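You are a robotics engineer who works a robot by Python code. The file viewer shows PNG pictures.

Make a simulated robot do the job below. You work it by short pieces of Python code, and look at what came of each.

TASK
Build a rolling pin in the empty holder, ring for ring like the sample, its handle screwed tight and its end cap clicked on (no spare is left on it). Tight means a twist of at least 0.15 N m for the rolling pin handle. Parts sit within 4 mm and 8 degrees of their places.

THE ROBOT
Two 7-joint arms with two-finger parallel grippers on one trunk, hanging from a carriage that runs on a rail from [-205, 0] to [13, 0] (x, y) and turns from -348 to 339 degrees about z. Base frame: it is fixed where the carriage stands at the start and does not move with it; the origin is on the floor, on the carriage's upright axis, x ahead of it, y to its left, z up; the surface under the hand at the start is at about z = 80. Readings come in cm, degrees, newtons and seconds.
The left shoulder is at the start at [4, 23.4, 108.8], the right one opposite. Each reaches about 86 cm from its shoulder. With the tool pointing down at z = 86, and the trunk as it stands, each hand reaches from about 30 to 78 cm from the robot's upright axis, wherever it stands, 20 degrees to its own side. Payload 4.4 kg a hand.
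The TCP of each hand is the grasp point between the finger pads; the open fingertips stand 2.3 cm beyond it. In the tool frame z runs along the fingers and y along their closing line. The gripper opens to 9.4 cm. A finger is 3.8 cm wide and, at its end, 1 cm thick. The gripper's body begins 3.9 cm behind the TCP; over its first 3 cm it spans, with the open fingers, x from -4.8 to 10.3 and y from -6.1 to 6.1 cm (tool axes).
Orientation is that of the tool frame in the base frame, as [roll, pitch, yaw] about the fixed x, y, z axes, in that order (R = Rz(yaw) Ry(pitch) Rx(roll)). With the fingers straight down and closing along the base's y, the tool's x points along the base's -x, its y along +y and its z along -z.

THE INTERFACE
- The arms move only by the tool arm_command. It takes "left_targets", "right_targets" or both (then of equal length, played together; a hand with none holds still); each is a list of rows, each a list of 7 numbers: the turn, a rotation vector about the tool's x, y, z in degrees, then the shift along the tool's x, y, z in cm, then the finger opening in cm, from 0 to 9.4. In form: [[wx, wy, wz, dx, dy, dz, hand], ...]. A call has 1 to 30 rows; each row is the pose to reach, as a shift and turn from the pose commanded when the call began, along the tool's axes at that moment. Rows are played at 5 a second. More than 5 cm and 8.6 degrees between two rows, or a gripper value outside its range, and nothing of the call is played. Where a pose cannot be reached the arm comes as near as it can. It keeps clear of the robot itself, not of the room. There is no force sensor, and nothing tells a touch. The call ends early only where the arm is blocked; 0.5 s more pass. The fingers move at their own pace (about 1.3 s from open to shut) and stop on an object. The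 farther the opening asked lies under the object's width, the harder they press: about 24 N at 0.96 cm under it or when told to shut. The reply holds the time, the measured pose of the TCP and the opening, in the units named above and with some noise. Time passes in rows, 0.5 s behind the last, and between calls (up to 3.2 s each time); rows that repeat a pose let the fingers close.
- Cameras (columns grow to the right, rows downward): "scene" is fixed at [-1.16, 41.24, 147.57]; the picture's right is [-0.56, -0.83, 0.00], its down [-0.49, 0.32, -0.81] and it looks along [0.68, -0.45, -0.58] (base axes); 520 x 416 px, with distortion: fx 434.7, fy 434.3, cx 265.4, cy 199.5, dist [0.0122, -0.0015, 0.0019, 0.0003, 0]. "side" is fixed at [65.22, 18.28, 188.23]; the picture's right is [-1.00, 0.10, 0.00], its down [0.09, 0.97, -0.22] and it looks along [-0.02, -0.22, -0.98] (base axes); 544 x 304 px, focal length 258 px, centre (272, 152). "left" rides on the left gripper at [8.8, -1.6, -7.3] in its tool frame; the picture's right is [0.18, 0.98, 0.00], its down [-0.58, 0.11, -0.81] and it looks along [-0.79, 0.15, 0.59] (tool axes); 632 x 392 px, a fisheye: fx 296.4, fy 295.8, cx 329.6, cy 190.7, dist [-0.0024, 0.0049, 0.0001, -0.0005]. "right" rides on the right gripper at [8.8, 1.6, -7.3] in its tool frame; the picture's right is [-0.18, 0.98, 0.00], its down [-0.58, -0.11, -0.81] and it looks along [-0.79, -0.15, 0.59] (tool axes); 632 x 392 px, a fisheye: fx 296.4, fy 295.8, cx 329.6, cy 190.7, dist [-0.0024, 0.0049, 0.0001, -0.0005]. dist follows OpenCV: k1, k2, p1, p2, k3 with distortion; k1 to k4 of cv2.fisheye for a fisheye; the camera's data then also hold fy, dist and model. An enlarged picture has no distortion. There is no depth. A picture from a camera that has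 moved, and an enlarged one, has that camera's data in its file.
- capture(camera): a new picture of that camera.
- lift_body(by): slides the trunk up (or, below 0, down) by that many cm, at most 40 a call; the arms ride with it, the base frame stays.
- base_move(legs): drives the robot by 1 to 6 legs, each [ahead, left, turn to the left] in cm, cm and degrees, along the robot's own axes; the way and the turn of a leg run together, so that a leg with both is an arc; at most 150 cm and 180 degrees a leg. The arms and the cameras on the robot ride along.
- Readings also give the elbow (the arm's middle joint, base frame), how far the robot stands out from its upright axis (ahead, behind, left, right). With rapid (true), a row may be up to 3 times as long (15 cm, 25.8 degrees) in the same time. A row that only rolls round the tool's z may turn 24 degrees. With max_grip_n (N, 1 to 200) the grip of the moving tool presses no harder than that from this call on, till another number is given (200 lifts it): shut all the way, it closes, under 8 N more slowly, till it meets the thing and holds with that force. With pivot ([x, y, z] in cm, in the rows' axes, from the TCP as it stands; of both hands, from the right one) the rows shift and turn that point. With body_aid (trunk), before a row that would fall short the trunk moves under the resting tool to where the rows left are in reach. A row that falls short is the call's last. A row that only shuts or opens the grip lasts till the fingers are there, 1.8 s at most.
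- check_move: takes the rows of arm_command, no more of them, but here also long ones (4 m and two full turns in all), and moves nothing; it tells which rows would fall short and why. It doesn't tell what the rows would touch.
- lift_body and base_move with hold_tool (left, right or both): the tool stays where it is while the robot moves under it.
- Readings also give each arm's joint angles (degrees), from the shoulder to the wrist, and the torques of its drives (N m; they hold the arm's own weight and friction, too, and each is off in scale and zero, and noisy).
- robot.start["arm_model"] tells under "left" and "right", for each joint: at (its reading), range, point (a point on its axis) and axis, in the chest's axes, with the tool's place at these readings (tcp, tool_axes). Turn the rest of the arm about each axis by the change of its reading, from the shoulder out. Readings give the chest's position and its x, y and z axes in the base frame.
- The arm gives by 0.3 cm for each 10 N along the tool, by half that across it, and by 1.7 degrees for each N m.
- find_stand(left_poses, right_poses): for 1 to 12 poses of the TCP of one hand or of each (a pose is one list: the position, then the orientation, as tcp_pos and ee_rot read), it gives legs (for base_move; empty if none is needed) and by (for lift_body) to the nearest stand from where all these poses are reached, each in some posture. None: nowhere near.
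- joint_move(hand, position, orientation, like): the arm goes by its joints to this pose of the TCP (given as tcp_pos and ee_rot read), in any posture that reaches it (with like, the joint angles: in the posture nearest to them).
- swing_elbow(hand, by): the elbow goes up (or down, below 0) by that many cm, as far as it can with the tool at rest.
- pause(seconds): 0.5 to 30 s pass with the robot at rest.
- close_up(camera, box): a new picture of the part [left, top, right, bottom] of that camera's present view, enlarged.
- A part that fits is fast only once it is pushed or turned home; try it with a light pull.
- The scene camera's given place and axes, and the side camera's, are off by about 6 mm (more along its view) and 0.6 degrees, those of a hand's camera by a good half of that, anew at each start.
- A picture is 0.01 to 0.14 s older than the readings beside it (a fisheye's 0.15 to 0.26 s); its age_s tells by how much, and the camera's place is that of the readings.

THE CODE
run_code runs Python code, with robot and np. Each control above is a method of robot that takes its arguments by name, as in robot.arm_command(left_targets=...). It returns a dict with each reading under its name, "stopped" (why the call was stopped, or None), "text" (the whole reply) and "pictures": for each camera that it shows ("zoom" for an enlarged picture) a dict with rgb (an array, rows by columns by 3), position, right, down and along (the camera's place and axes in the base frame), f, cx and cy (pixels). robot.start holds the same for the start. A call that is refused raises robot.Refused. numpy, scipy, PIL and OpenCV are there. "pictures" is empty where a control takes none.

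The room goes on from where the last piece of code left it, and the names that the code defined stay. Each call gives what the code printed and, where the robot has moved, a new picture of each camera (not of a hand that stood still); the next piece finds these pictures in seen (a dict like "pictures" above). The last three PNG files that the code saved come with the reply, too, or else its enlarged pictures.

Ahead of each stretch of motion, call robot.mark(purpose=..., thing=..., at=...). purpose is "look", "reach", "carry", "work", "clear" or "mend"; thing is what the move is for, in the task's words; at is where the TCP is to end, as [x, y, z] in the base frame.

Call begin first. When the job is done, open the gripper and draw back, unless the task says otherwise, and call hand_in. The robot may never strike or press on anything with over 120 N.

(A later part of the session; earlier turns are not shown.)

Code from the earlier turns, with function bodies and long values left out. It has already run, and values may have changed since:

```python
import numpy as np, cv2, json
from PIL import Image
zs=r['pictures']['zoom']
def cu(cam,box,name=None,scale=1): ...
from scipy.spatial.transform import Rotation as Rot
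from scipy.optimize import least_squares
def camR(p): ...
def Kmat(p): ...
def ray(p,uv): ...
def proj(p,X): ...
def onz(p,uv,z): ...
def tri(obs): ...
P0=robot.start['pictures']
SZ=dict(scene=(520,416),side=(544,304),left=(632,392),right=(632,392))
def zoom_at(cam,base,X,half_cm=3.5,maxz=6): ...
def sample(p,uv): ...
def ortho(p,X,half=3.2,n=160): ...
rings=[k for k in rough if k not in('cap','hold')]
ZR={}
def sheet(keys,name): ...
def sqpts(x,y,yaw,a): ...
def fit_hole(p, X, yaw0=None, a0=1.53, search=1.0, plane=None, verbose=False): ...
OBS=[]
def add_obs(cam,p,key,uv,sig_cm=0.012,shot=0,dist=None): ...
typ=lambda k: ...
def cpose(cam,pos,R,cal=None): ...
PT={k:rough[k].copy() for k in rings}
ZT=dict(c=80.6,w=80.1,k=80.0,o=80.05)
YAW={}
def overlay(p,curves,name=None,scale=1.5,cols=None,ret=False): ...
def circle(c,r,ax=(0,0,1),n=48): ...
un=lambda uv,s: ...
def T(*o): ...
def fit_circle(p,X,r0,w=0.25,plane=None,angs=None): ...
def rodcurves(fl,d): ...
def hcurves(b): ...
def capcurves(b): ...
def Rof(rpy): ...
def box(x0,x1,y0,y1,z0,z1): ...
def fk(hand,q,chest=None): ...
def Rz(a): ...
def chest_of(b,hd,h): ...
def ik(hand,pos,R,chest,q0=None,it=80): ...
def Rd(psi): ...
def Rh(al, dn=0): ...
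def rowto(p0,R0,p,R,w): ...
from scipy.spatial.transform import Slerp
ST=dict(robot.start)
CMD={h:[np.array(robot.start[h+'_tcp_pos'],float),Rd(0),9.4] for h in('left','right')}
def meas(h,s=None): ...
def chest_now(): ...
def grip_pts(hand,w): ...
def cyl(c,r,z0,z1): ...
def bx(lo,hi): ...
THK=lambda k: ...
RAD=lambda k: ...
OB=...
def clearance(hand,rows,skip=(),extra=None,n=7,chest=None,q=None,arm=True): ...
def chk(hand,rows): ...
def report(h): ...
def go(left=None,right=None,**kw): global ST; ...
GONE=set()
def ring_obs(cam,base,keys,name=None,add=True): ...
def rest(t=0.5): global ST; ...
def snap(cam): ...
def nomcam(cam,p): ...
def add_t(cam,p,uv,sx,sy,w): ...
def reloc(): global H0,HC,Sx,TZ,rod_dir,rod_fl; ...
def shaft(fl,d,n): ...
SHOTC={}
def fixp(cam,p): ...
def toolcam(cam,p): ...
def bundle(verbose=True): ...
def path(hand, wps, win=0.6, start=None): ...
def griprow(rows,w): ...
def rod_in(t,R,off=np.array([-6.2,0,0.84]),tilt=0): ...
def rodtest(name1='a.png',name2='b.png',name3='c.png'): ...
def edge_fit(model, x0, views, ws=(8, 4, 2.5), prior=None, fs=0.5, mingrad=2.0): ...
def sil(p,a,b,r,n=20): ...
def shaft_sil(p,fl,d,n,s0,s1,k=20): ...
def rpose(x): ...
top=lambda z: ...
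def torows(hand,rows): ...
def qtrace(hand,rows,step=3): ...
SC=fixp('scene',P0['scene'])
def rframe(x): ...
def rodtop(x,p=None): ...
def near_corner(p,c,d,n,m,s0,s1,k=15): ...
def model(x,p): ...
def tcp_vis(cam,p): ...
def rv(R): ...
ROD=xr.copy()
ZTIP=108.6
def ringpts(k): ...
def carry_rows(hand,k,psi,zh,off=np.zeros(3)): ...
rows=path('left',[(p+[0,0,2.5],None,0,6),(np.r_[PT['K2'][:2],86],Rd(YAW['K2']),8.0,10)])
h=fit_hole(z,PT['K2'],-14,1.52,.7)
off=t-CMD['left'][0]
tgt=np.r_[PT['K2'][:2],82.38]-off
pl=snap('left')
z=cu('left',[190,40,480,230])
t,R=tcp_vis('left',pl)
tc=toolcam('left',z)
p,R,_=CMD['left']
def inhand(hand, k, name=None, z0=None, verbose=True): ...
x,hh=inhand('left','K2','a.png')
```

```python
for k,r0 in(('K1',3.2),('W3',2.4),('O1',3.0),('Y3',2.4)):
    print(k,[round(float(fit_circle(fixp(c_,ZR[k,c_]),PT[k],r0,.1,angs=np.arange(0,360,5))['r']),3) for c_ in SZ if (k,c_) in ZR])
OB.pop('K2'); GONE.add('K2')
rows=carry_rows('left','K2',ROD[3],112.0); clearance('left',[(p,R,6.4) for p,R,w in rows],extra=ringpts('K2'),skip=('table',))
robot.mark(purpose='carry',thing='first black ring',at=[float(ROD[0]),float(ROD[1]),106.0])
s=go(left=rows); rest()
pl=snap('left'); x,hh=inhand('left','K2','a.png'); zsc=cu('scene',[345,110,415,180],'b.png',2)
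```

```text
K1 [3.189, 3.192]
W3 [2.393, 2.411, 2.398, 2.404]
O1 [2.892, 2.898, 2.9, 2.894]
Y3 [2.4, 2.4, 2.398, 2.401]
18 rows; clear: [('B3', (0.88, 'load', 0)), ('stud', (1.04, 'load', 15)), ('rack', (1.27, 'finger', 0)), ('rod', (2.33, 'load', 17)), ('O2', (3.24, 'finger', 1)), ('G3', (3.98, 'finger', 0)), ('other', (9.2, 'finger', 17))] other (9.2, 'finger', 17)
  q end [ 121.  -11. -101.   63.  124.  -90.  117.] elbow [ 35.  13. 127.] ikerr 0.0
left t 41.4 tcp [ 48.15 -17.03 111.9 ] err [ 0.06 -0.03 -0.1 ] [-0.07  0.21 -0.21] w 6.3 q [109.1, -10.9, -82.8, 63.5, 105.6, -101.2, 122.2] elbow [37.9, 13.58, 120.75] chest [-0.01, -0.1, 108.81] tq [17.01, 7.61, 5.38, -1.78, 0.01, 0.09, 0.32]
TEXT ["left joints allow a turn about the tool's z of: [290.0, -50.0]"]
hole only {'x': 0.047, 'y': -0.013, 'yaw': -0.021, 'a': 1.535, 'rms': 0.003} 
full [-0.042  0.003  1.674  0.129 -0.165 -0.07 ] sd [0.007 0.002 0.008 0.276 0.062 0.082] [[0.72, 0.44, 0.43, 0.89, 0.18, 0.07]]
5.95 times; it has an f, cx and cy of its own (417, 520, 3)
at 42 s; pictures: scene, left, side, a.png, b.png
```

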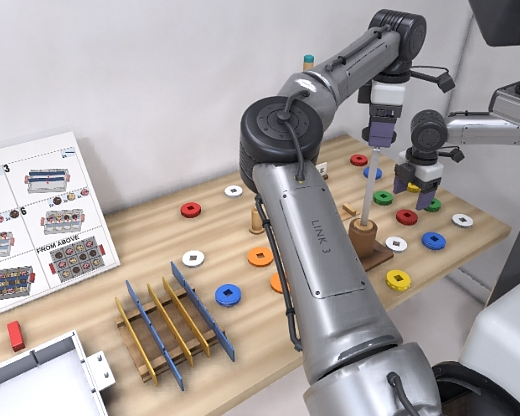

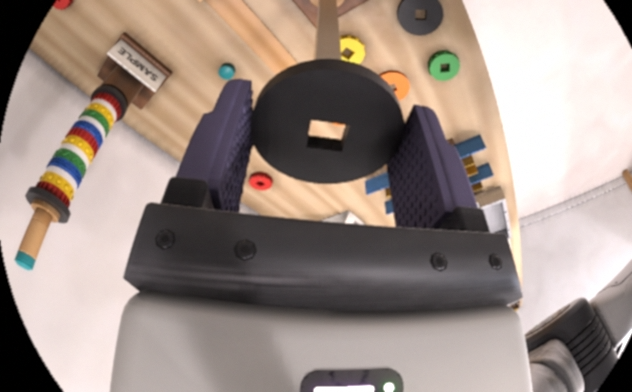

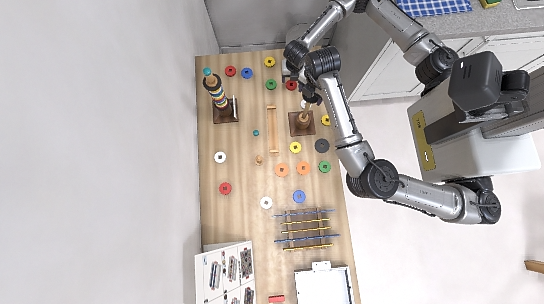

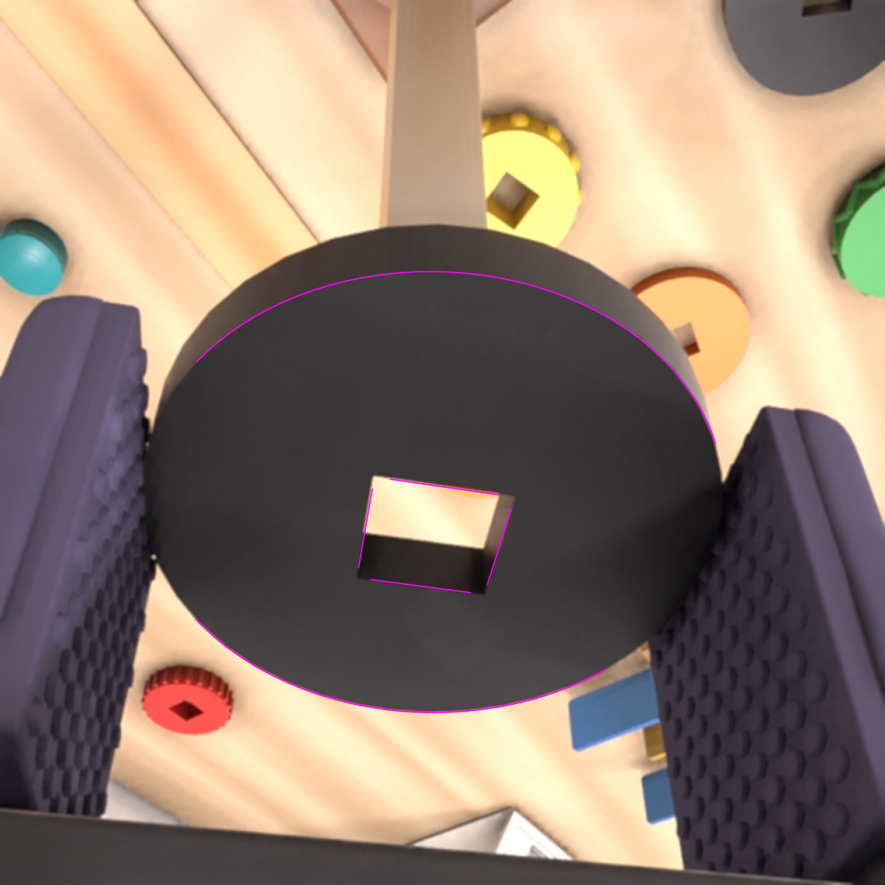

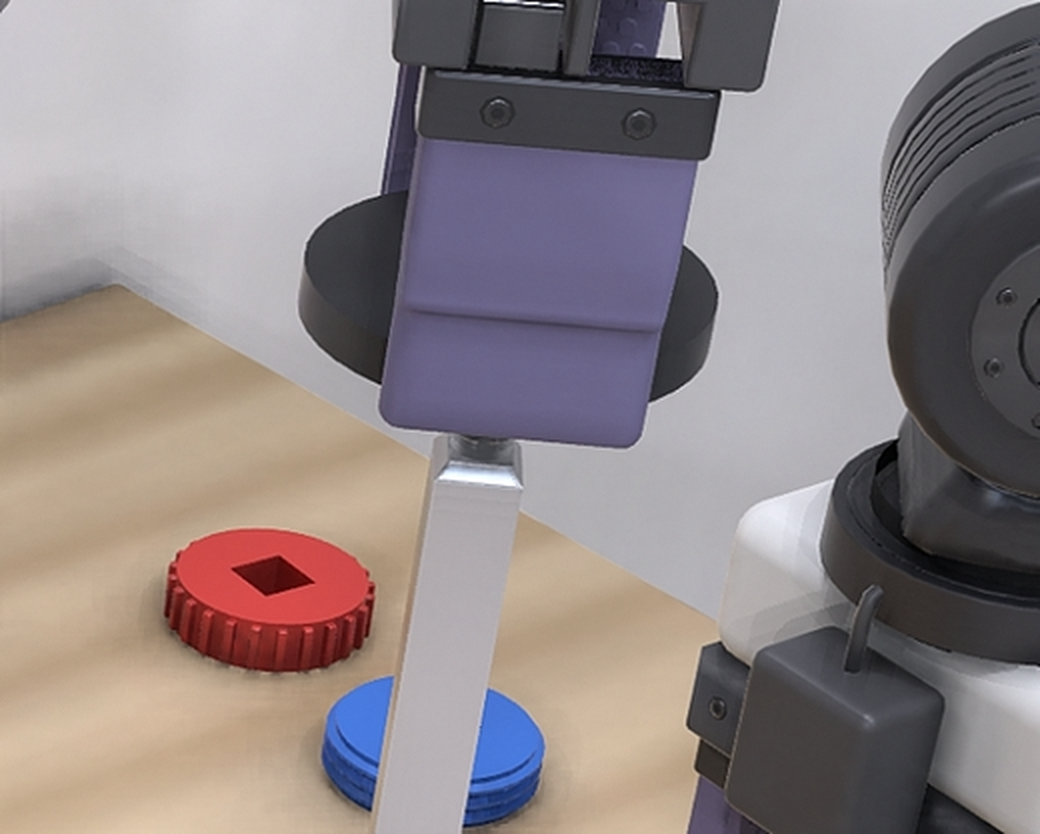

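```python
def resect(cam,base,keys,verbose=True):
    key=(cam,tuple(np.round(base['position'],3))); ob=[]
    for k in keys:
        if k in GONE: continue
        z=zoom_at(cam,fixp(cam,base),PT[k],2.6)
        if z is None: continue
        h=fit_hole(fixp(cam,z),PT[k],YAW[k],1.52,0.5); ok=h['rms']<0.01 and abs(h['a']-1.525)<0.035 and abs(h['yaw']-YAW[k])<2
        if ok: ob.append((k,z,h['uv']))
    def f(v):
        SHOTC[key]=v; r=[]
        for k,z,uv in ob:
            q=fixp(cam,z); r+=list(np.cross(PT[k]-q['position'],ray(q,uv)[0])/0.008)
        return np.r_[r,v/[.06,.06,.06,.08,.08,.08]]
    s=least_squares(f,np.zeros(6),loss='soft_l1'); f(s.x)
    if verbose: print('resect',[o[0] for o in ob],s.x,'max res',(abs(s.fun[:-6]).max()*.008).round(3) if ob else None)
    return ob
def visible(cam,base):
    out=[]
    for k in rings:
        if k in GONE: continue
        u,v=proj(fixp(cam,base),PT[k])[0]
        if 20<u<612 and 3<v<225 and np.hypot(u-330,v-190)<310 and not(185<u<470 and v>80 and not(255<u<390 and v>185)): out.append(k)
    return out
def inhand(hand,k,name=None,z0=None,verbose=True):
    z=robot.close_up(camera=hand,box=[225,30,435,215])['pictures']['zoom']; tc=toolcam(hand,z)
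    zt=(2.42 if z0 is None else z0)-THK(k); r={'K':3.19}.get(k[0],2.4)
    hh=fit_hole(tc,np.array([0,0,zt]),0,1.53,.5)
    def frame(x): return np.array(x[:3]),Rot.from_rotvec(np.radians([x[4],x[5],0])).as_matrix()@Rz(x[3])
    def model(x,p):
        c,Rr=frame(x); out=[]
        for e in range(4):
            n=Rz(90*e)[:,0]; t_=Rz(90*e)[:,1]; out.append((n*x[6]+np.linspace(-.6,.6,16)[:,None]*t_)@Rr.T+c)
        for a0,a1 in((-60,60),(120,240)):
            a=np.radians(np.linspace(a0,a1,40)); out.append(np.c_[r*np.cos(a),r*np.sin(a),0*a]@Rr.T+c)
        return out
    x,sd,res=edge_fit(model,[hh['x'],hh['y'],zt,hh['yaw'],0,0,.765],[tc],ws=(5,3,2),prior=np.array([1,1,.1,10,3,3,.02]),mingrad=1.5)
    if verbose: print('hole only',{a:round(float(hh[a]),3) for a in('x','y','yaw','a','rms')},'\nfull',x,res)
    im=overlay(tc,model(x,tc),scale=1,ret=True)
    return x,hh,z,im
def rod_now(hand=None,zh=None,low=12,verbose=True):
    # rod's place from the scene camera's shaft edges and, if given, a hand camera's
    zs_=fixp('scene',zoom_at('scene',SC,np.r_[ROD[:2],106],3)); V=[zs_]+([fixp(hand,zh)] if hand else [])
    def model(x,p):
        c,d,n,m=rframe([x[0],x[1],ROD[2],x[2],0,0])
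        if p is zs_: return shaft_sil(p,c,d,n,-min(low,7),-.2)
        return shaft_sil(p,c,d,n,-low,-4.5)
    x,sd,res=edge_fit(model,[ROD[0],ROD[1],ROD[3]],V,ws=(7,4,2),prior=np.array([.3,.3,3]))
    if verbose: print('rod',x,sd,res)
    return x,V,[model(x,p) for p in V]
def align(hand,k,name='a.png',low=12):
    b=snap(hand); resect(hand,b,visible(hand,b)); x,hh,z,im=inhand(hand,k)
    t,R=tcp_vis(hand,b); ring=t+R@(x[:3]+[0,0,THK(k)]); yaw=(R@Rz(x[3]))[:,0]; yaw=np.degrees(np.arctan2(-yaw[1],-yaw[0]))
    print('vis-cmd',t-CMD[hand][0],rv(R@CMD[hand][1].T))
    xr_,V,cv=rod_now(hand,z,low)
    ax=R@Rot.from_rotvec(np.radians([x[4],x[5],0])).apply([0,0,-1])
    # check of the ring in the scene camera
    r=3.19 if k[0]=='K' else 2.4
    cs=[circle(ring,r,ax),circle(ring+ax*THK(k),r,ax)]
    i2=overlay(V[0],cv[0]+cs,scale=632/417,ret=True); i1=overlay(V[1],cv[1]+cs[1:]+[np.c_[sqpts(ring[0],ring[1],yaw,1.53),np.full(4,ring[2]+THK(k))][[0,1,2,3,0]]],scale=1,ret=True)
    Image.fromarray(np.hstack([i1,i2[:632]])).save(name)
    d=np.r_[xr_[:2]-ring[:2],0]; dy=(xr_[2]-yaw+45)%90-45
    print('ring',ring,'yaw %.2f'%yaw,'tilt',np.degrees(ax[:2]),'-> move',d,'turn %.2f'%dy)
    return dict(d=d,dyaw=dy,ring=ring,rod=xr_,x=x,t=t)
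A=align('left','K2')
```

```text
resect ['K1', 'Y3', 'G3'] [-0.024  0.111 -0.058 -0.041  0.039 -0.018] max res 0.005
hole only {'x': 0.01, 'y': -0.007, 'yaw': 0.002, 'a': 1.541, 'rms': 0.003} 
full [-0.026 -0.001  1.66  -0.074 -0.148 -0.186  0.773] [[0.03, 0.16, 0.06, 0.25, 0.18, 0.09]]
vis-cmd [-0.08  -0.038 -0.077] [ 0.052  0.086 -0.295]
rod [ 48.091 -17.009  45.06 ] [0.002 0.003 0.19 ] [[0.11, 0.2], [0.15, 0.36]]
ring [ 48.03  -17.015 109.463] yaw 45.19 tilt [ 0.059 -0.289] -> move [0.061 0.006 0.   ] turn -0.13
at 42 s; pictures: a.png
```

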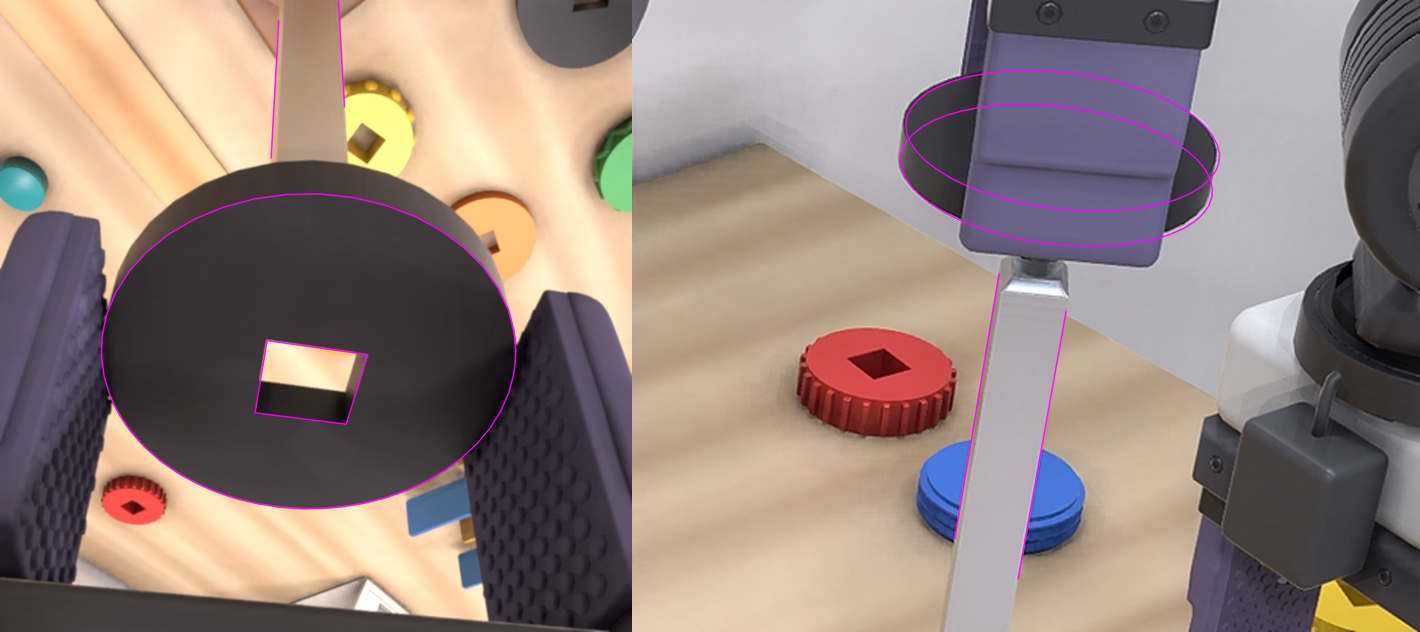

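```python
def thread(hand,A,zb,gain=0.8):
    p,R,_=CMD[hand]; d=A['d']*gain; dz=A['ring'][2]-zb
    R2=Rz(A['dyaw'])@R
    wps=[(p+d-[0,0,.8],R2,None,5),(p+d-[0,0,min(3.2,dz)],None,None,4)]
    if dz>3.3: wps.append((p+d-[0,0,dz],None,None,7))
    s=go(**{hand:path(hand,wps,win=0.5)})
def tile(hand,name='a.png'):
    z=robot.close_up(camera=hand,box=[225,30,435,215])['pictures']['zoom']
    zs_=zoom_at('scene',SC,np.r_[ROD[:2],104],6)
    Image.fromarray(np.hstack([z['rgb'],cv2.resize(zs_['rgb'],(788,632))])).save(name)
thread('left',A,103.6); tile('left')
```

```text
left t 43.9 tcp [ 48.13 -17.01 106.24] err [-0.01 -0.02  0.1 ] [-0.07  0.07 -0.08] w 6.3 q [104.7, -9.5, -86.6, 68.6, 103.3, -96.0, 124.5] elbow [39.22, 14.42, 118.28] chest [-0.0, -0.09, 108.77] tq [16.4, 6.63, 5.69, -2.17, -0.15, -0.07, 0.18]
TEXT ["left joints allow a turn about the tool's z of: [290.0, -50.0]"]
at 44 s; pictures: scene, left, side, a.png
```

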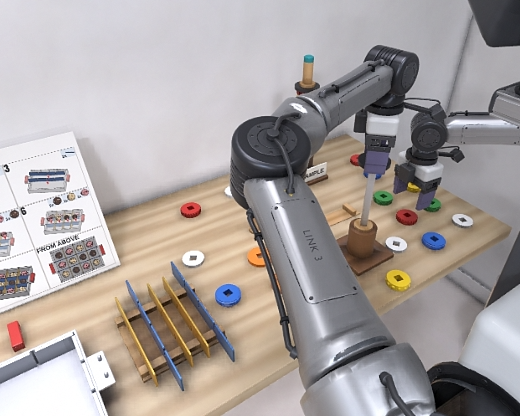

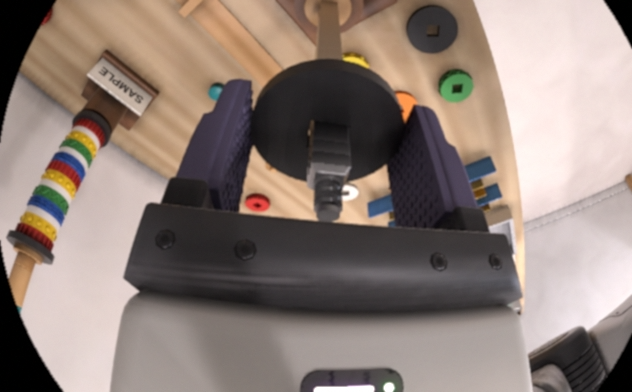

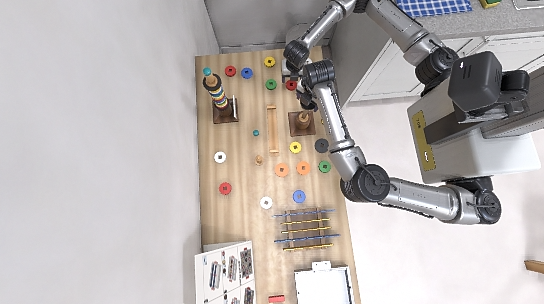

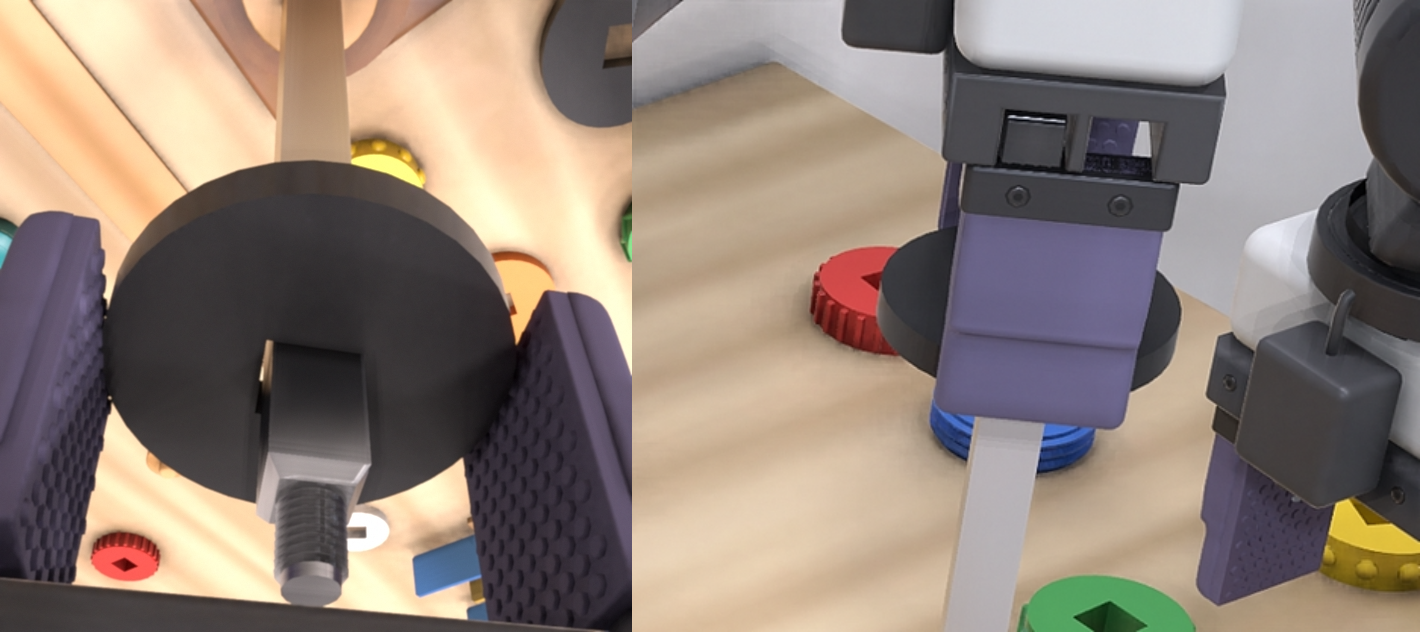

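```python
STACK=[]
def stack_top(): return 88.38+sum(THK(k) for k in STACK)
def placed(k):
    STACK.append(k); OB['stack']=cyl(ROD,2.65,88,stack_top()); OB['k0']=cyl(ROD,3.2,88.3,89.2)
WOPEN=lambda k:7.8 if k[0]=='K' else 6.4
def leave_rows(hand,nxt,psi,zhov=87.5,wopen=None,via=None):
    p,R,w=CMD[hand]; tg=np.r_[PT[nxt][:2],zhov] if isinstance(nxt,str) else np.array(nxt,float)
    w1=max(WOPEN(nxt) if wopen is None else wopen,0); w0=max(w1,round(ST[hand+'_width']+1.2,1))
    if abs(w0-w1)<.35: w1=w0
    d=tg[:2]-p[:2]; L=np.linalg.norm(d); d/=L; R2=Rd(psi); sl=Slerp([0,1],Rot.from_matrix([R,R2])); zu=max(ZTIP+3.7,p[2]+2)
    a=min(9.5,L)
    wps=[(np.r_[p[:2]+d*.4,zu],None,w0,12),(np.r_[p[:2]+d*a,zu-.3],sl(.3).as_matrix(),w1,18)]+(via or [])+[(tg+[0,0,2.5],R2,w1,21),(tg,None,None,12)]
    return [(p,R,w0)]+path(hand,wps,win=0.7,start=(p,R,w0))
placed('K2')
rows=leave_rows('left','G3',YAW['G3']); clearance('left',rows)
robot.mark(purpose='clear',thing='first black ring',at=[float(v) for v in rows[-1][0]])
s=go(left=rows)
def stackpic(name='a.png'):
    z=fixp('scene',zoom_at('scene',SC,np.r_[ROD[:2],97],13)); zt=stack_top()
    r=3.19 if STACK[-1][0]=='K' else 2.4
    overlay(z,[circle([ROD[0],ROD[1],zt],r)]+rodtop(ROD)[:3],name,2)
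stackpic()
```

```text
17 rows; clear: [('stud', (1.15, 'finger', 5)), ('rod', (2.52, 'finger', 5)), ('G3', (3.85, 'finger', 16)), ('K1', (4.64, 'finger', 16)), ('table', (5.2, 'finger', 16)), ('O2', (5.66, 'finger', 16)), ('other', (7.58, 'cam', 0))] other (7.58, 'cam', 0)
  q end [ 101.   21. -111.  117.   92.  -70.   72.] elbow [ 40.  34. 115.] ikerr 0.0
left t 48.0 tcp [40.75  3.01 87.57] err [ 0.05 -0.05  0.07] [-0.13 -0.06  0.36] w 6.43 q [85.8, 23.7, -93.5, 116.8, 84.3, -87.0, 71.1] elbow [39.34, 35.75, 105.56] chest [-0.04, 0.06, 108.5] tq [14.92, 2.08, 6.31, 1.31, -0.01, -0.12, 0.17]
TEXT ["left joints allow a turn about the tool's z of: [240.0, -100.0]"]
at 48 s; pictures: scene, left, side, a.png
```

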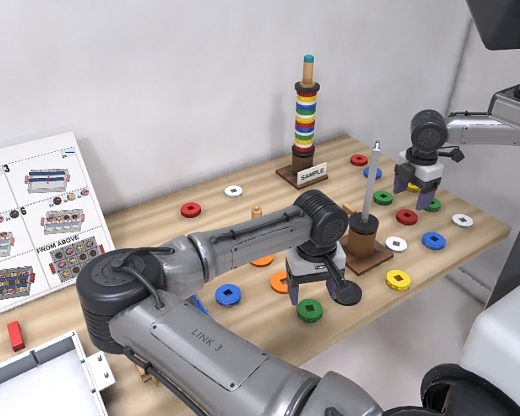

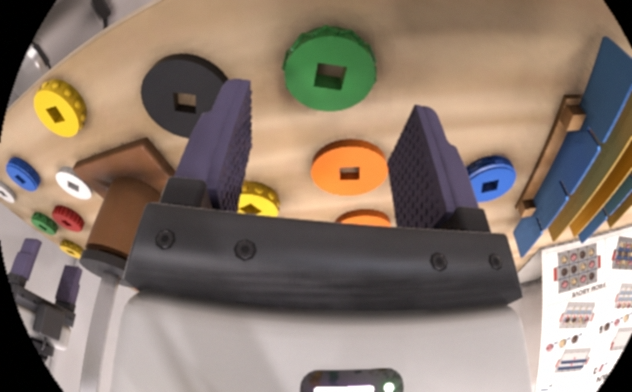

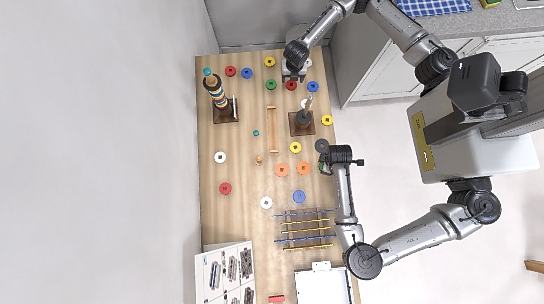

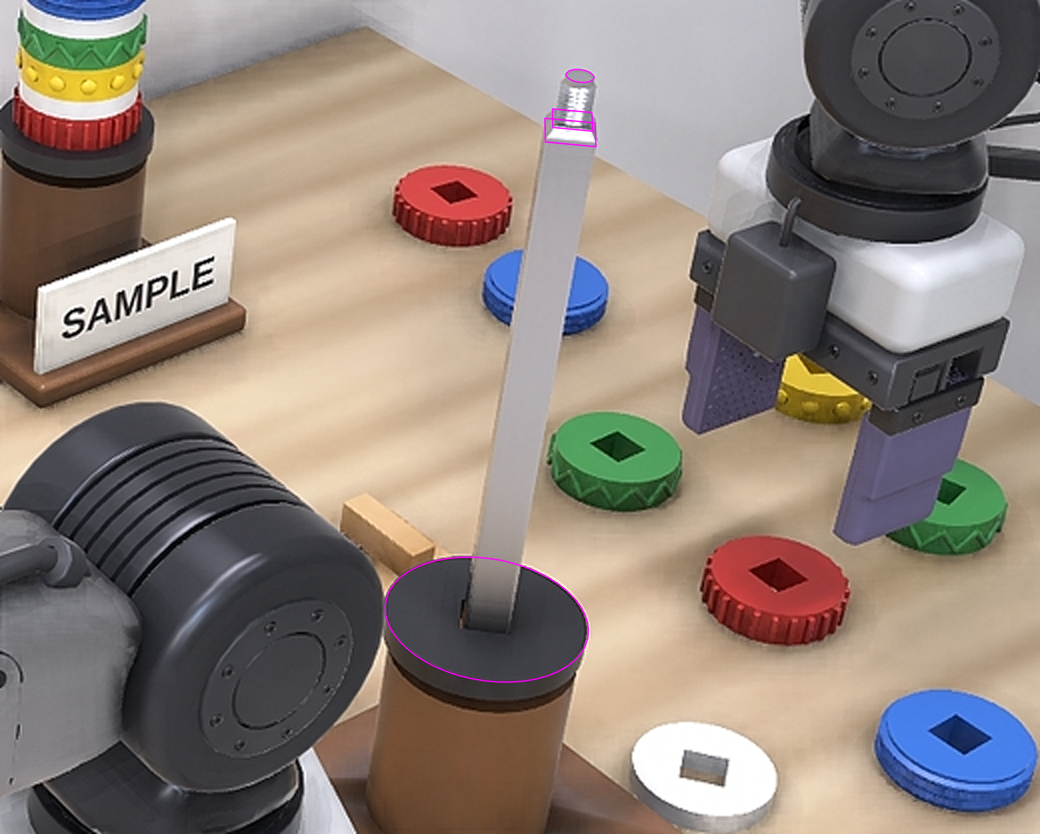

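```python
DIA=lambda k:6.38 if k[0]=='K' else 4.8
NAME=dict(K='black',R='red',W='white',Y='yellow',G='green',B='blue')
def label(k): return '%s ring (ring %d)'%(NAME[k[0]],len(STACK)+1)
def ring_tool(hand,k,b=None):
    # ring's place as the hand camera sees it, against the commanded pose
    b=b or snap(hand); resect(hand,b,[r_ for r_ in visible(hand,b)][:5])
    z=fixp(hand,zoom_at(hand,fixp(hand,b),PT[k],3.0)); h=fit_hole(z,PT[k],YAW[k],1.52,.6)
    t,R=tcp_vis(hand,b); off=t-CMD[hand][0]
    print(k,'seen',(np.array([h['x'],h['y']])-PT[k][:2]).round(3),'yaw %.1f a %.3f rms %.3f'%(h['yaw'],h['a'],h['rms']),'off',off,rv(R@CMD[hand][1].T))
    assert h['rms']<0.012 and np.hypot(h['x']-PT[k][0],h['y']-PT[k][1])<0.3
    return np.array([h['x'],h['y']]),off
def pick(hand,k):
    xy,off=ring_tool(hand,k); zg=82.40 if THK(k)<1 else 82.48
    tgt=np.r_[xy,zg]-off
    robot.mark(purpose='reach',thing=label(k),at=[float(v) for v in tgt])
    rows=path(hand,[(tgt+[0,0,1.2],None,None,9),(tgt,None,None,5)],win=0.5); clearance(hand,rows,skip=(k,),n=4,arm=False)
    go(**{hand:griprow(rows,DIA(k)-.42)},max_grip_n=7)
    w=ST[hand+'_width']; assert DIA(k)-.25<w<DIA(k)+.5,w
    x,hh,z,im=inhand(hand,k,z0=zg-80); assert abs(x[0])<.3 and abs(x[1])<.15 and abs(x[4])+abs(x[5])<3
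    OB.pop(k); GONE.add(k); return x
def carry(hand,k,x,psi=None,zh=112.0):
    psi=ROD[3] if psi is None else psi
    R2=Rd(psi+x[3]); off=R2@[x[0],x[1],0]+HOFF[hand]
    rows=carry_rows(hand,k,psi+x[3],zh,off); clearance(hand,[(p,R,DIA(k)) for p,R,w in rows],extra=ringpts(k),skip=('table',),n=5)
    robot.mark(purpose='carry',thing=label(k),at=[float(ROD[0]),float(ROD[1]),max(106.0,stack_top()+2.45)])
    go(**{hand:rows}); rest()
HOFF=dict(left=np.array([-.04,0,0]),right=np.zeros(3))
x=pick('right','R2'); carry('right','R2',x); A=align('right','R2')
```

```text
resect ['B1', 'R2', 'B2', 'Y2'] [ 0.018  0.074 -0.05  -0.025 -0.012  0.035] max res 0.001
R2 seen [-0.001  0.001] yaw -4.8 a 1.532 rms 0.000 off [ 0.036  0.076 -0.062] [ 0.023 -0.105  0.163]
7 rows; clear: [('table', (0.24, 'finger', 6)), ('G2', (2.15, 'finger', 6)), ('B2', (2.61, 'finger', 6)), ('G1', (5.01, 'finger', 6))] other (28.29, 'body', 0)
right t 51.3 tcp [ 50.53 -35.66  82.58] err [ 0.03 -0.04  0.04] [-0.01 -0.1   0.1 ] w 5.08 q [86.5, 60.6, -101.2, 102.1, 85.2, -76.3, -42.9] elbow [24.74, -54.49, 106.78] chest [-0.04, 0.06, 108.5] tq [12.39, 0.65, 7.53, 0.69, -0.03, -0.07, -0.08]
TEXT ["right joints allow a turn about the tool's z of: [210.0, -130.0]"]
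hole only {'x': -0.006, 'y': 0.016, 'yaw': 0.134, 'a': 1.516, 'rms': 0.002} 
full [-0.056  0.007  1.13   0.027 -0.133  0.277  0.764] [[0.12, 0.03, 0.06, 0.1, 0.16, 0.17]]
16 rows; clear: [('stud', (1.04, 'load', 13)), ('rod', (2.32, 'load', 15)), ('G2', (2.99, 'finger', 0)), ('B2', (3.47, 'finger', 0)), ('G1', (4.09, 'load', 0))] other (12.56, 'finger', 15)
  q end [ 130.   37. -112.  103.  121.  -88.   14.] elbow [ 29. -44. 128.] ikerr 0.0
right t 54.8 tcp [ 48.07 -17.06 111.98] err [ 0.01 -0.02 -0.02] [-0.14 -0.   -0.14] w 5.08 q [112.9, 39.4, -88.9, 103.2, 110.9, -101.0, 20.6] elbow [32.65, -44.8, 120.74] chest [0.02, 0.04, 108.84] tq [14.8, -1.52, 6.69, -2.95, 0.06, -0.01, -0.04]
TEXT ["right joints allow a turn about the tool's z of: [170.0, -190.0]"]
resect ['R1', 'B1', 'Y3', 'O2', 'R3'] [-0.032 -0.008  0.032 -0.049  0.049  0.015] max res 0.004
hole only {'x': 0.058, 'y': 0.025, 'yaw': 0.081, 'a': 1.515, 'rms': 0.003} 
full [-0.096  0.     1.168 -0.017 -0.13  -0.027  0.769] [[0.13, 0.08, 0.08, 0.17, 0.17, 0.14]]
vis-cmd [-0.015  0.072 -0.098] [-0.222  0.024  0.048]
rod [ 48.088 -17.004  45.547] [0.003 0.002 0.167] [[0.05, 0.1], [0.12, 0.05]]
ring [ 48.111 -16.912 109.334] yaw 45.50 tilt [0.097 0.112] -> move [-0.023 -0.092  0.   ] turn 0.05
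at 55 s; pictures: scene, right, side, a.png
```

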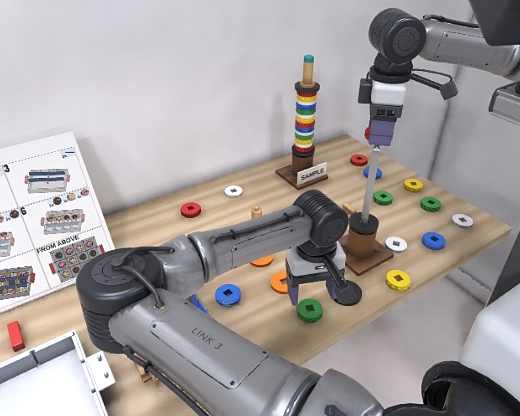

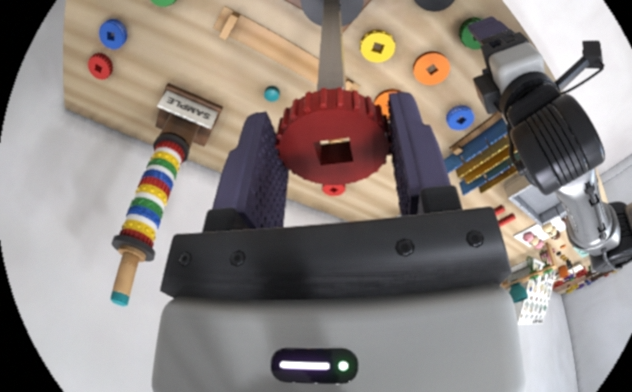

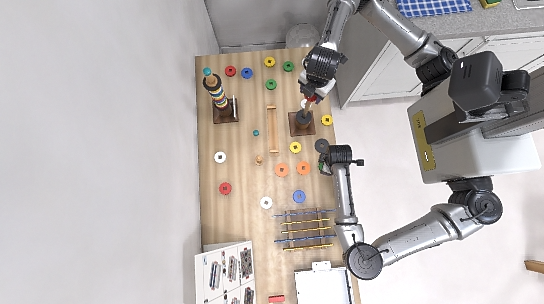

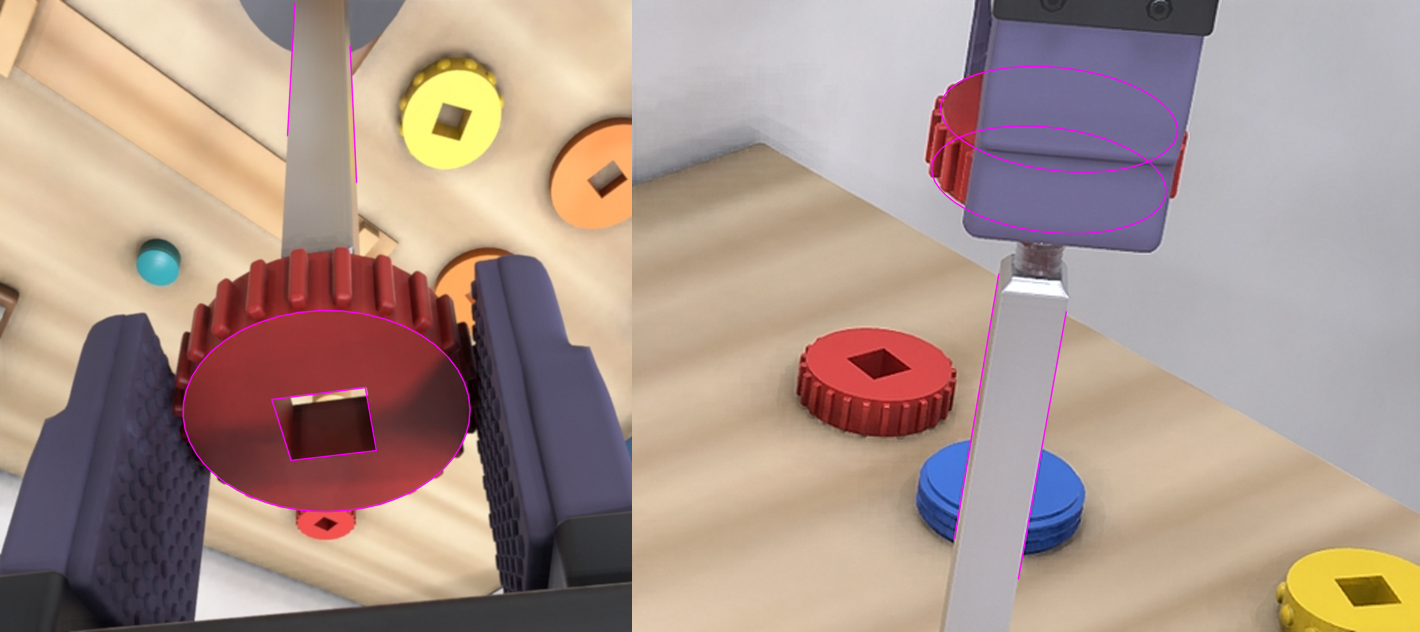

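```python
thread('right',A,103.6); tile('right')
Fs=fixp('side',zs); print('plate',onz(Fs,[(305,121),(350,118),(353,159),(308,163)],80.9))
rows=leave_rows('right','W2',100,zhov=86.5,wopen=6.2,via=[(np.r_[PT['W2'][:2]+[-.7,-2.2],100],Rd(100),None,20)]); 
OB['stack']=cyl(ROD,2.65,88,stack_top()+1.4); clearance('right',rows); chk('right',rows)
```

```text
right t 57.3 tcp [ 48.05 -17.15 106.22] err [ 0.01 -0.03 -0.05] [-0.21 -0.07 -0.18] w 5.08 q [108.6, 41.1, -91.9, 107.7, 106.4, -95.7, 21.8] elbow [32.7, -45.87, 117.98] chest [0.1, -0.02, 108.78] tq [14.09, -0.81, 7.39, -3.03, 0.0, -0.05, -0.03]
TEXT ["right joints allow a turn about the tool's z of: [170.0, -190.0]"]
plate [[ 53.259 -22.354  80.9  ]
 [ 42.092 -22.098  80.9  ]
 [ 42.739 -11.553  80.9  ]
 [ 53.706 -11.573  80.9  ]]
18 rows; clear: [('stud', (1.57, 'body', 0)), ('rod', (2.02, 'wrist', 16)), ('stack', (2.37, 'body', 17)), ('k0', (2.61, 'body', 17)), ('holder', (3.19, 'finger', 16)), ('plate', (3.25, 'finger', 17)), ('W2', (3.48, 'finger', 17))] other (10.64, 'finger', 0)
  q end [  98.   55. -111.  118.   87.  -75.  -37.] elbow [ 28. -52. 111.] ikerr 0.0
check: every row is in reach
at 57 s; pictures: scene, right, side, a.png
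```

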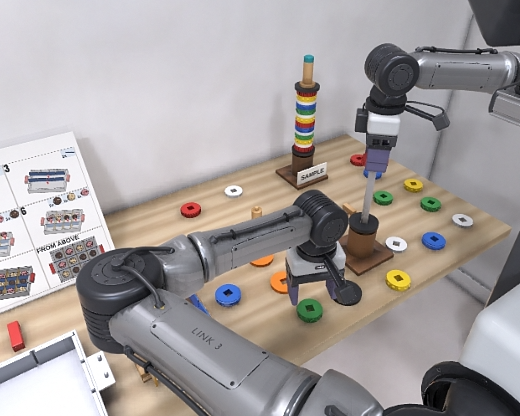

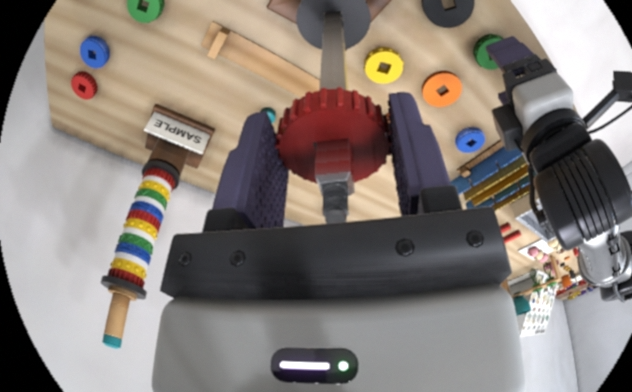

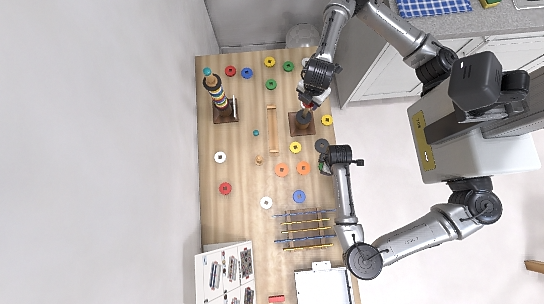

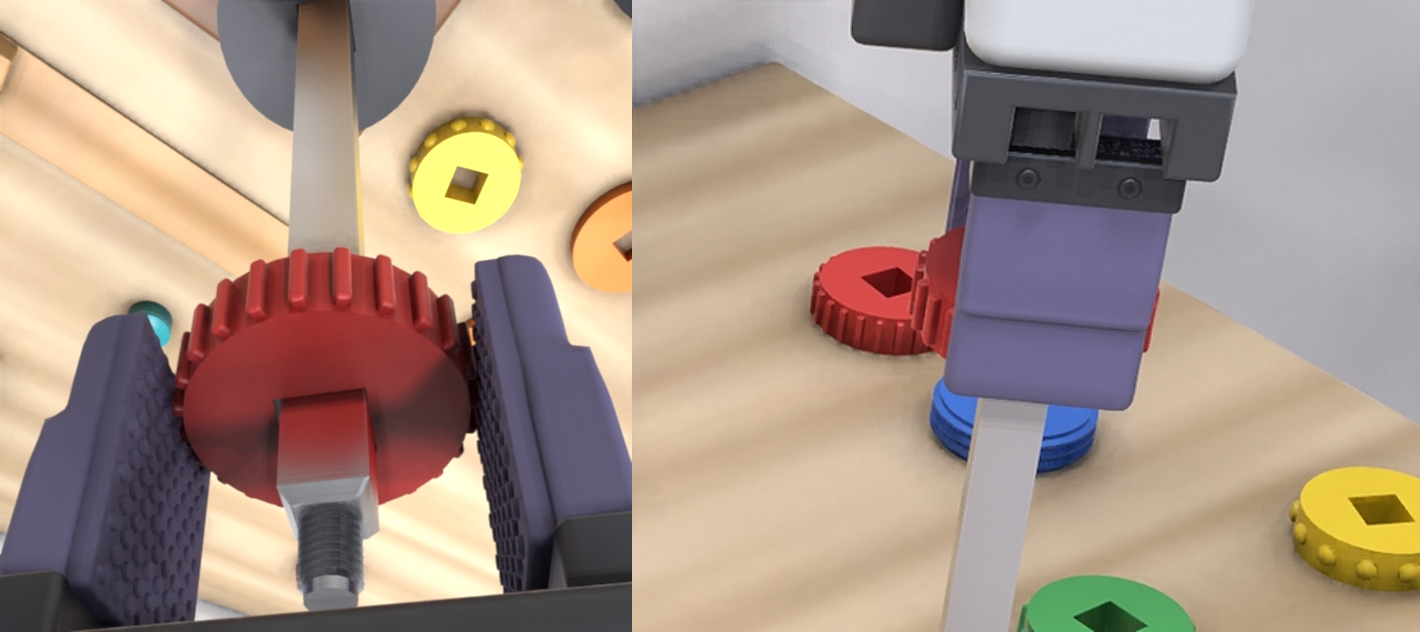

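```python
robot.mark(purpose='clear',thing=label('R2'),at=[float(v) for v in rows[-1][0]])
placed('R2'); go(right=rows); rest(); stackpic()
xr_,V,cv=rod_now()
p,R,_=CMD['right']; clearance('right',path('right',[(np.r_[p[:2],82.4],None,None,8)]),skip=('W2',))
```

```text
right t 61.7 tcp [ 45.01 -25.75  86.53] err [0.03 0.03 0.03] [ 0.12 -0.08 -0.1 ] w 6.26 q [86.6, 56.3, -96.7, 118.3, 83.7, -82.4, -37.5] elbow [27.49, -52.72, 107.28] chest [0.09, -0.09, 109.21] tq [12.2, 2.01, 7.01, 1.47, -0.11, -0.03, 0.0]
TEXT ["right joints allow a turn about the tool's z of: [210.0, -130.0]"]
rod [ 48.088 -17.003  45.475] [0.192 0.229 0.36 ] [[0.05, 0.09]]
6 rows; clear: [('table', (0.1, 'finger', 5)), ('plate', (0.59, 'finger', 5)), ('k0', (0.83, 'body', 3)), ('holder', (0.96, 'body', 5)), ('stack', (1.38, 'body', 2)), ('rod', (2.02, 'wrist', 0)), ('B2', (2.87, 'finger', 5))] other (16.76, 'wrist', 0)
  q end [ 83.  55. -99. 117.  79. -78. -37.] elbow [ 28. -53. 106.] ikerr 0.0
at 62 s; pictures: scene, right, side, a.png
```

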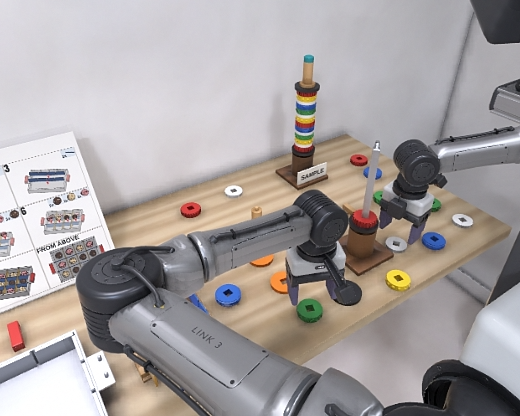

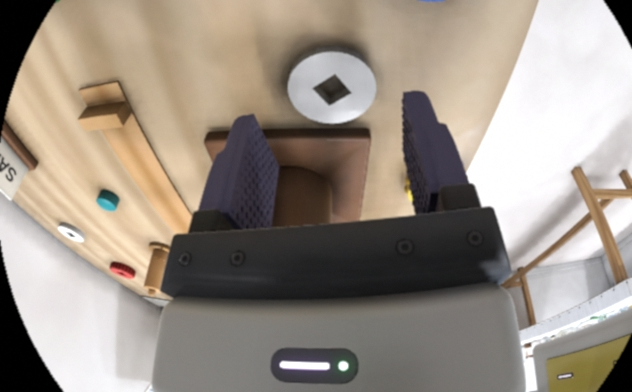

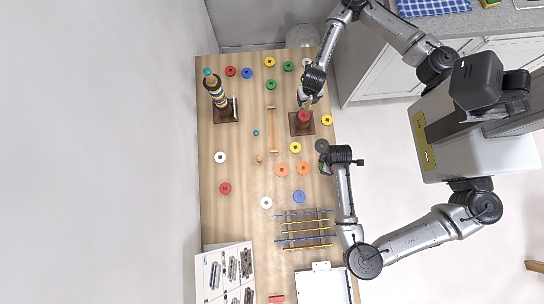

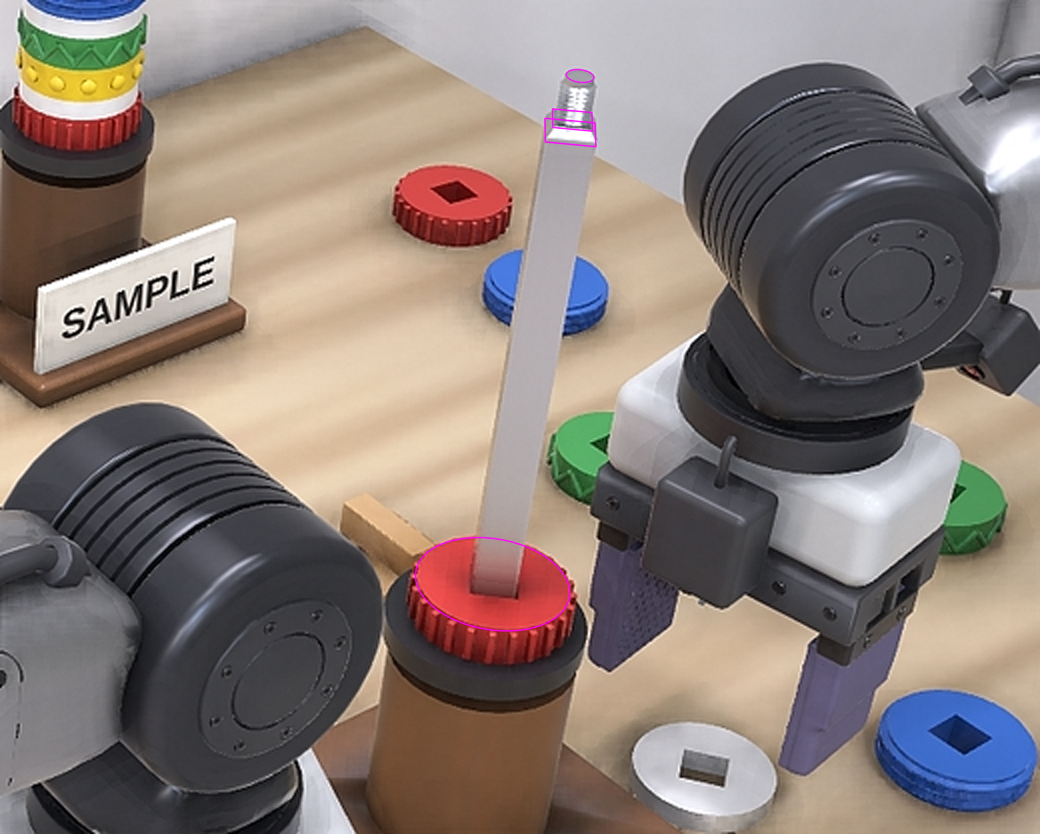

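```python
YAW0={}; Z0={}
def inhand(hand,k,name=None,z0=None,verbose=True):
    z=robot.close_up(camera=hand,box=[225,30,435,215])['pictures']['zoom']; tc=toolcam(hand,z)
    zt=Z0.get(k,2.45)-THK(k); r={'K':3.185}.get(k[0],2.395)
    hh=fit_hole(tc,np.array([0,0,zt]),YAW0.get(k,0),1.53,.45)
    def frame(x): return np.array(x[:3]),Rot.from_rotvec(np.radians([x[4],x[5],0])).as_matrix()@Rz(x[3])
    def model(x,p):
        c,Rr=frame(x); out=[]
        for e in range(4):
            n=Rz(90*e)[:,0]; t_=Rz(90*e)[:,1]; out.append((n*x[6]+np.linspace(-.6,.6,16)[:,None]*t_)@Rr.T+c)
        for a0,a1 in((-60,60),(120,240)):
            a=np.radians(np.linspace(a0,a1,40)-YAW0.get(k,0)); out.append(np.c_[r*np.cos(a),r*np.sin(a),0*a]@Rr.T+c)
        return out
    x,sd,res=edge_fit(model,[hh['x'],hh['y'],zt,hh['yaw'],0,0,.765],[tc],ws=(5,3,2),prior=np.array([1,1,.02,10,3,3,.02]),mingrad=1.5)
    if verbose: print('hole only',{a:round(float(hh[a]),3) for a in('x','y','yaw','a','rms')},'\nfull',x,res)
    return x,hh,z,None
def psi_of(R): return np.degrees(np.arctan2(-R[1,0],-R[0,0]))
def pick(hand,k):
    xy,off=ring_tool(hand,k); zg=82.40 if THK(k)<1 else 82.48
    tgt=np.r_[xy,zg]-off; Z0[k]=zg-80+.03; YAW0[k]=(psi_of(CMD[hand][1])-YAW[k]+45)%90-45
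    robot.mark(purpose='reach',thing=label(k),at=[float(v) for v in tgt])
    rows=path(hand,[(tgt+[0,0,1.2],None,None,9),(tgt,None,None,5)],win=0.5); clearance(hand,rows,skip=(k,),n=4,arm=False)
    go(**{hand:griprow(rows,DIA(k)-.42)},max_grip_n=7)
    w=ST[hand+'_width']; assert DIA(k)-.25<w<DIA(k)+.6,w
    x,hh,z,im=inhand(hand,k); assert abs(x[0])<.3 and abs(x[1])<.15 and abs(x[4])+abs(x[5])<3
    OB.pop(k); GONE.add(k); return x
def carry(hand,k,x,psi=None,zh=112.0,minc=0.7):
    psi=ROD[3] if psi is None else psi
    R2=Rd(psi+x[3]); off=R2@[x[0],x[1],0]+HOFF[hand]
    rows=carry_rows(hand,k,psi+x[3],zh,off); clearance(hand,[(p,R,DIA(k)+.3) for p,R,w in rows],extra=ringpts(k),skip=('table',),n=5)
    P=[np.vstack(list(grip_pts(hand,DIA(k)+.3).values())+[ringpts(k)])@R.T+p for p,R,w in rows]
    assert min(OB[o](q).min() for q in P for o in('rod','stud','stack','sample'))>minc
    robot.mark(purpose='carry',thing=label(k),at=[float(ROD[0]),float(ROD[1]),max(106.0,stack_top()+2.45)])
    go(**{hand:rows}); rest()
HOFF['right']=np.array([0,.05,0])
x=pick('right','W2'); carry('right','W2',x); A=align('right','W2')
```

```text
resect [] [0. 0. 0. 0. 0. 0.] max res None
W2 seen [-0.035 -0.074] yaw 36.5 a 1.514 rms 0.000 off [-0.103  0.12  -0.213] [-0.019 -0.08   0.038]
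6 rows; clear: [('table', (0.31, 'finger', 5)), ('plate', (0.78, 'finger', 3)), ('k0', (0.96, 'body', 5)), ('holder', (1.11, 'body', 5))] other (17.98, 'body', 0)
right t 65.2 tcp [ 44.96 -26.06  82.66] err [-0.09 -0.09  0.05] [0.1  0.02 0.  ] w 4.72 q [82.6, 55.8, -98.2, 116.6, 79.6, -79.1, -37.9] elbow [27.39, -52.76, 105.47] chest [0.08, -0.09, 109.21] tq [12.66, 1.87, 6.42, 1.85, -0.03, 0.0, -0.04]
TEXT ["right joints allow a turn about the tool's z of: [210.0, -130.0]"]
hole only {'x': 0.025, 'y': 0.04, 'yaw': -26.47, 'a': 1.496, 'rms': 0.001} 
full [ -0.08    0.023   1.733 -26.436  -0.037   0.572   0.761] [[0.23, 0.07, 0.09, 0.17, 0.3, 0.42]]
18 rows; clear: [('plate', (0.89, 'finger', 0)), ('k0', (0.96, 'body', 0)), ('stud', (1.03, 'load', 15)), ('holder', (1.14, 'body', 0)), ('stack', (1.51, 'body', 1))] other (12.71, 'finger', 17)
  q end [ 129.   37. -111.  104.  120.  -87.   41.] elbow [ 29. -44. 128.] ikerr 0.0
right t 69.2 tcp [ 48.04 -17.11 112.05] err [ 0.01 -0.01  0.05] [-0.16  0.16  0.23] w 4.72 q [113.3, 39.3, -89.2, 102.9, 111.4, -101.1, 46.6] elbow [32.22, -44.91, 120.79] chest [0.05, -0.04, 108.51] tq [14.21, -2.26, 6.33, -3.99, -0.03, -0.06, -0.09]
TEXT ["right joints allow a turn about the tool's z of: [130.0, -220.0]"]
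resect ['R1', 'B1', 'Y1', 'G2', 'Y3', 'O1', 'O2', 'B3', 'W3'] [-0.009  0.039 -0.024  0.013  0.011  0.091] max res 0.002
hole only {'x': 0.025, 'y': 0.04, 'yaw': -26.554, 'a': 1.506, 'rms': 0.002} 
full [ -0.095   0.022   1.747 -26.381  -0.051   0.677   0.766] [[0.53, 0.23, 0.1, 0.16, 0.3, 0.29]]
vis-cmd [ 0.055  0.039 -0.035] [-0.099  0.181  0.31 ]
rod [ 48.1   -17.018  45.455] [0.003 0.002 0.232] [[0.04, 0.1], [0.06, 0.08]]
ring [ 48.156 -17.01  109.418] yaw 45.66 tilt [0.836 0.274] -> move [-0.056 -0.008  0.   ] turn -0.21
at 70 s; pictures: scene, right, side, a.png
```

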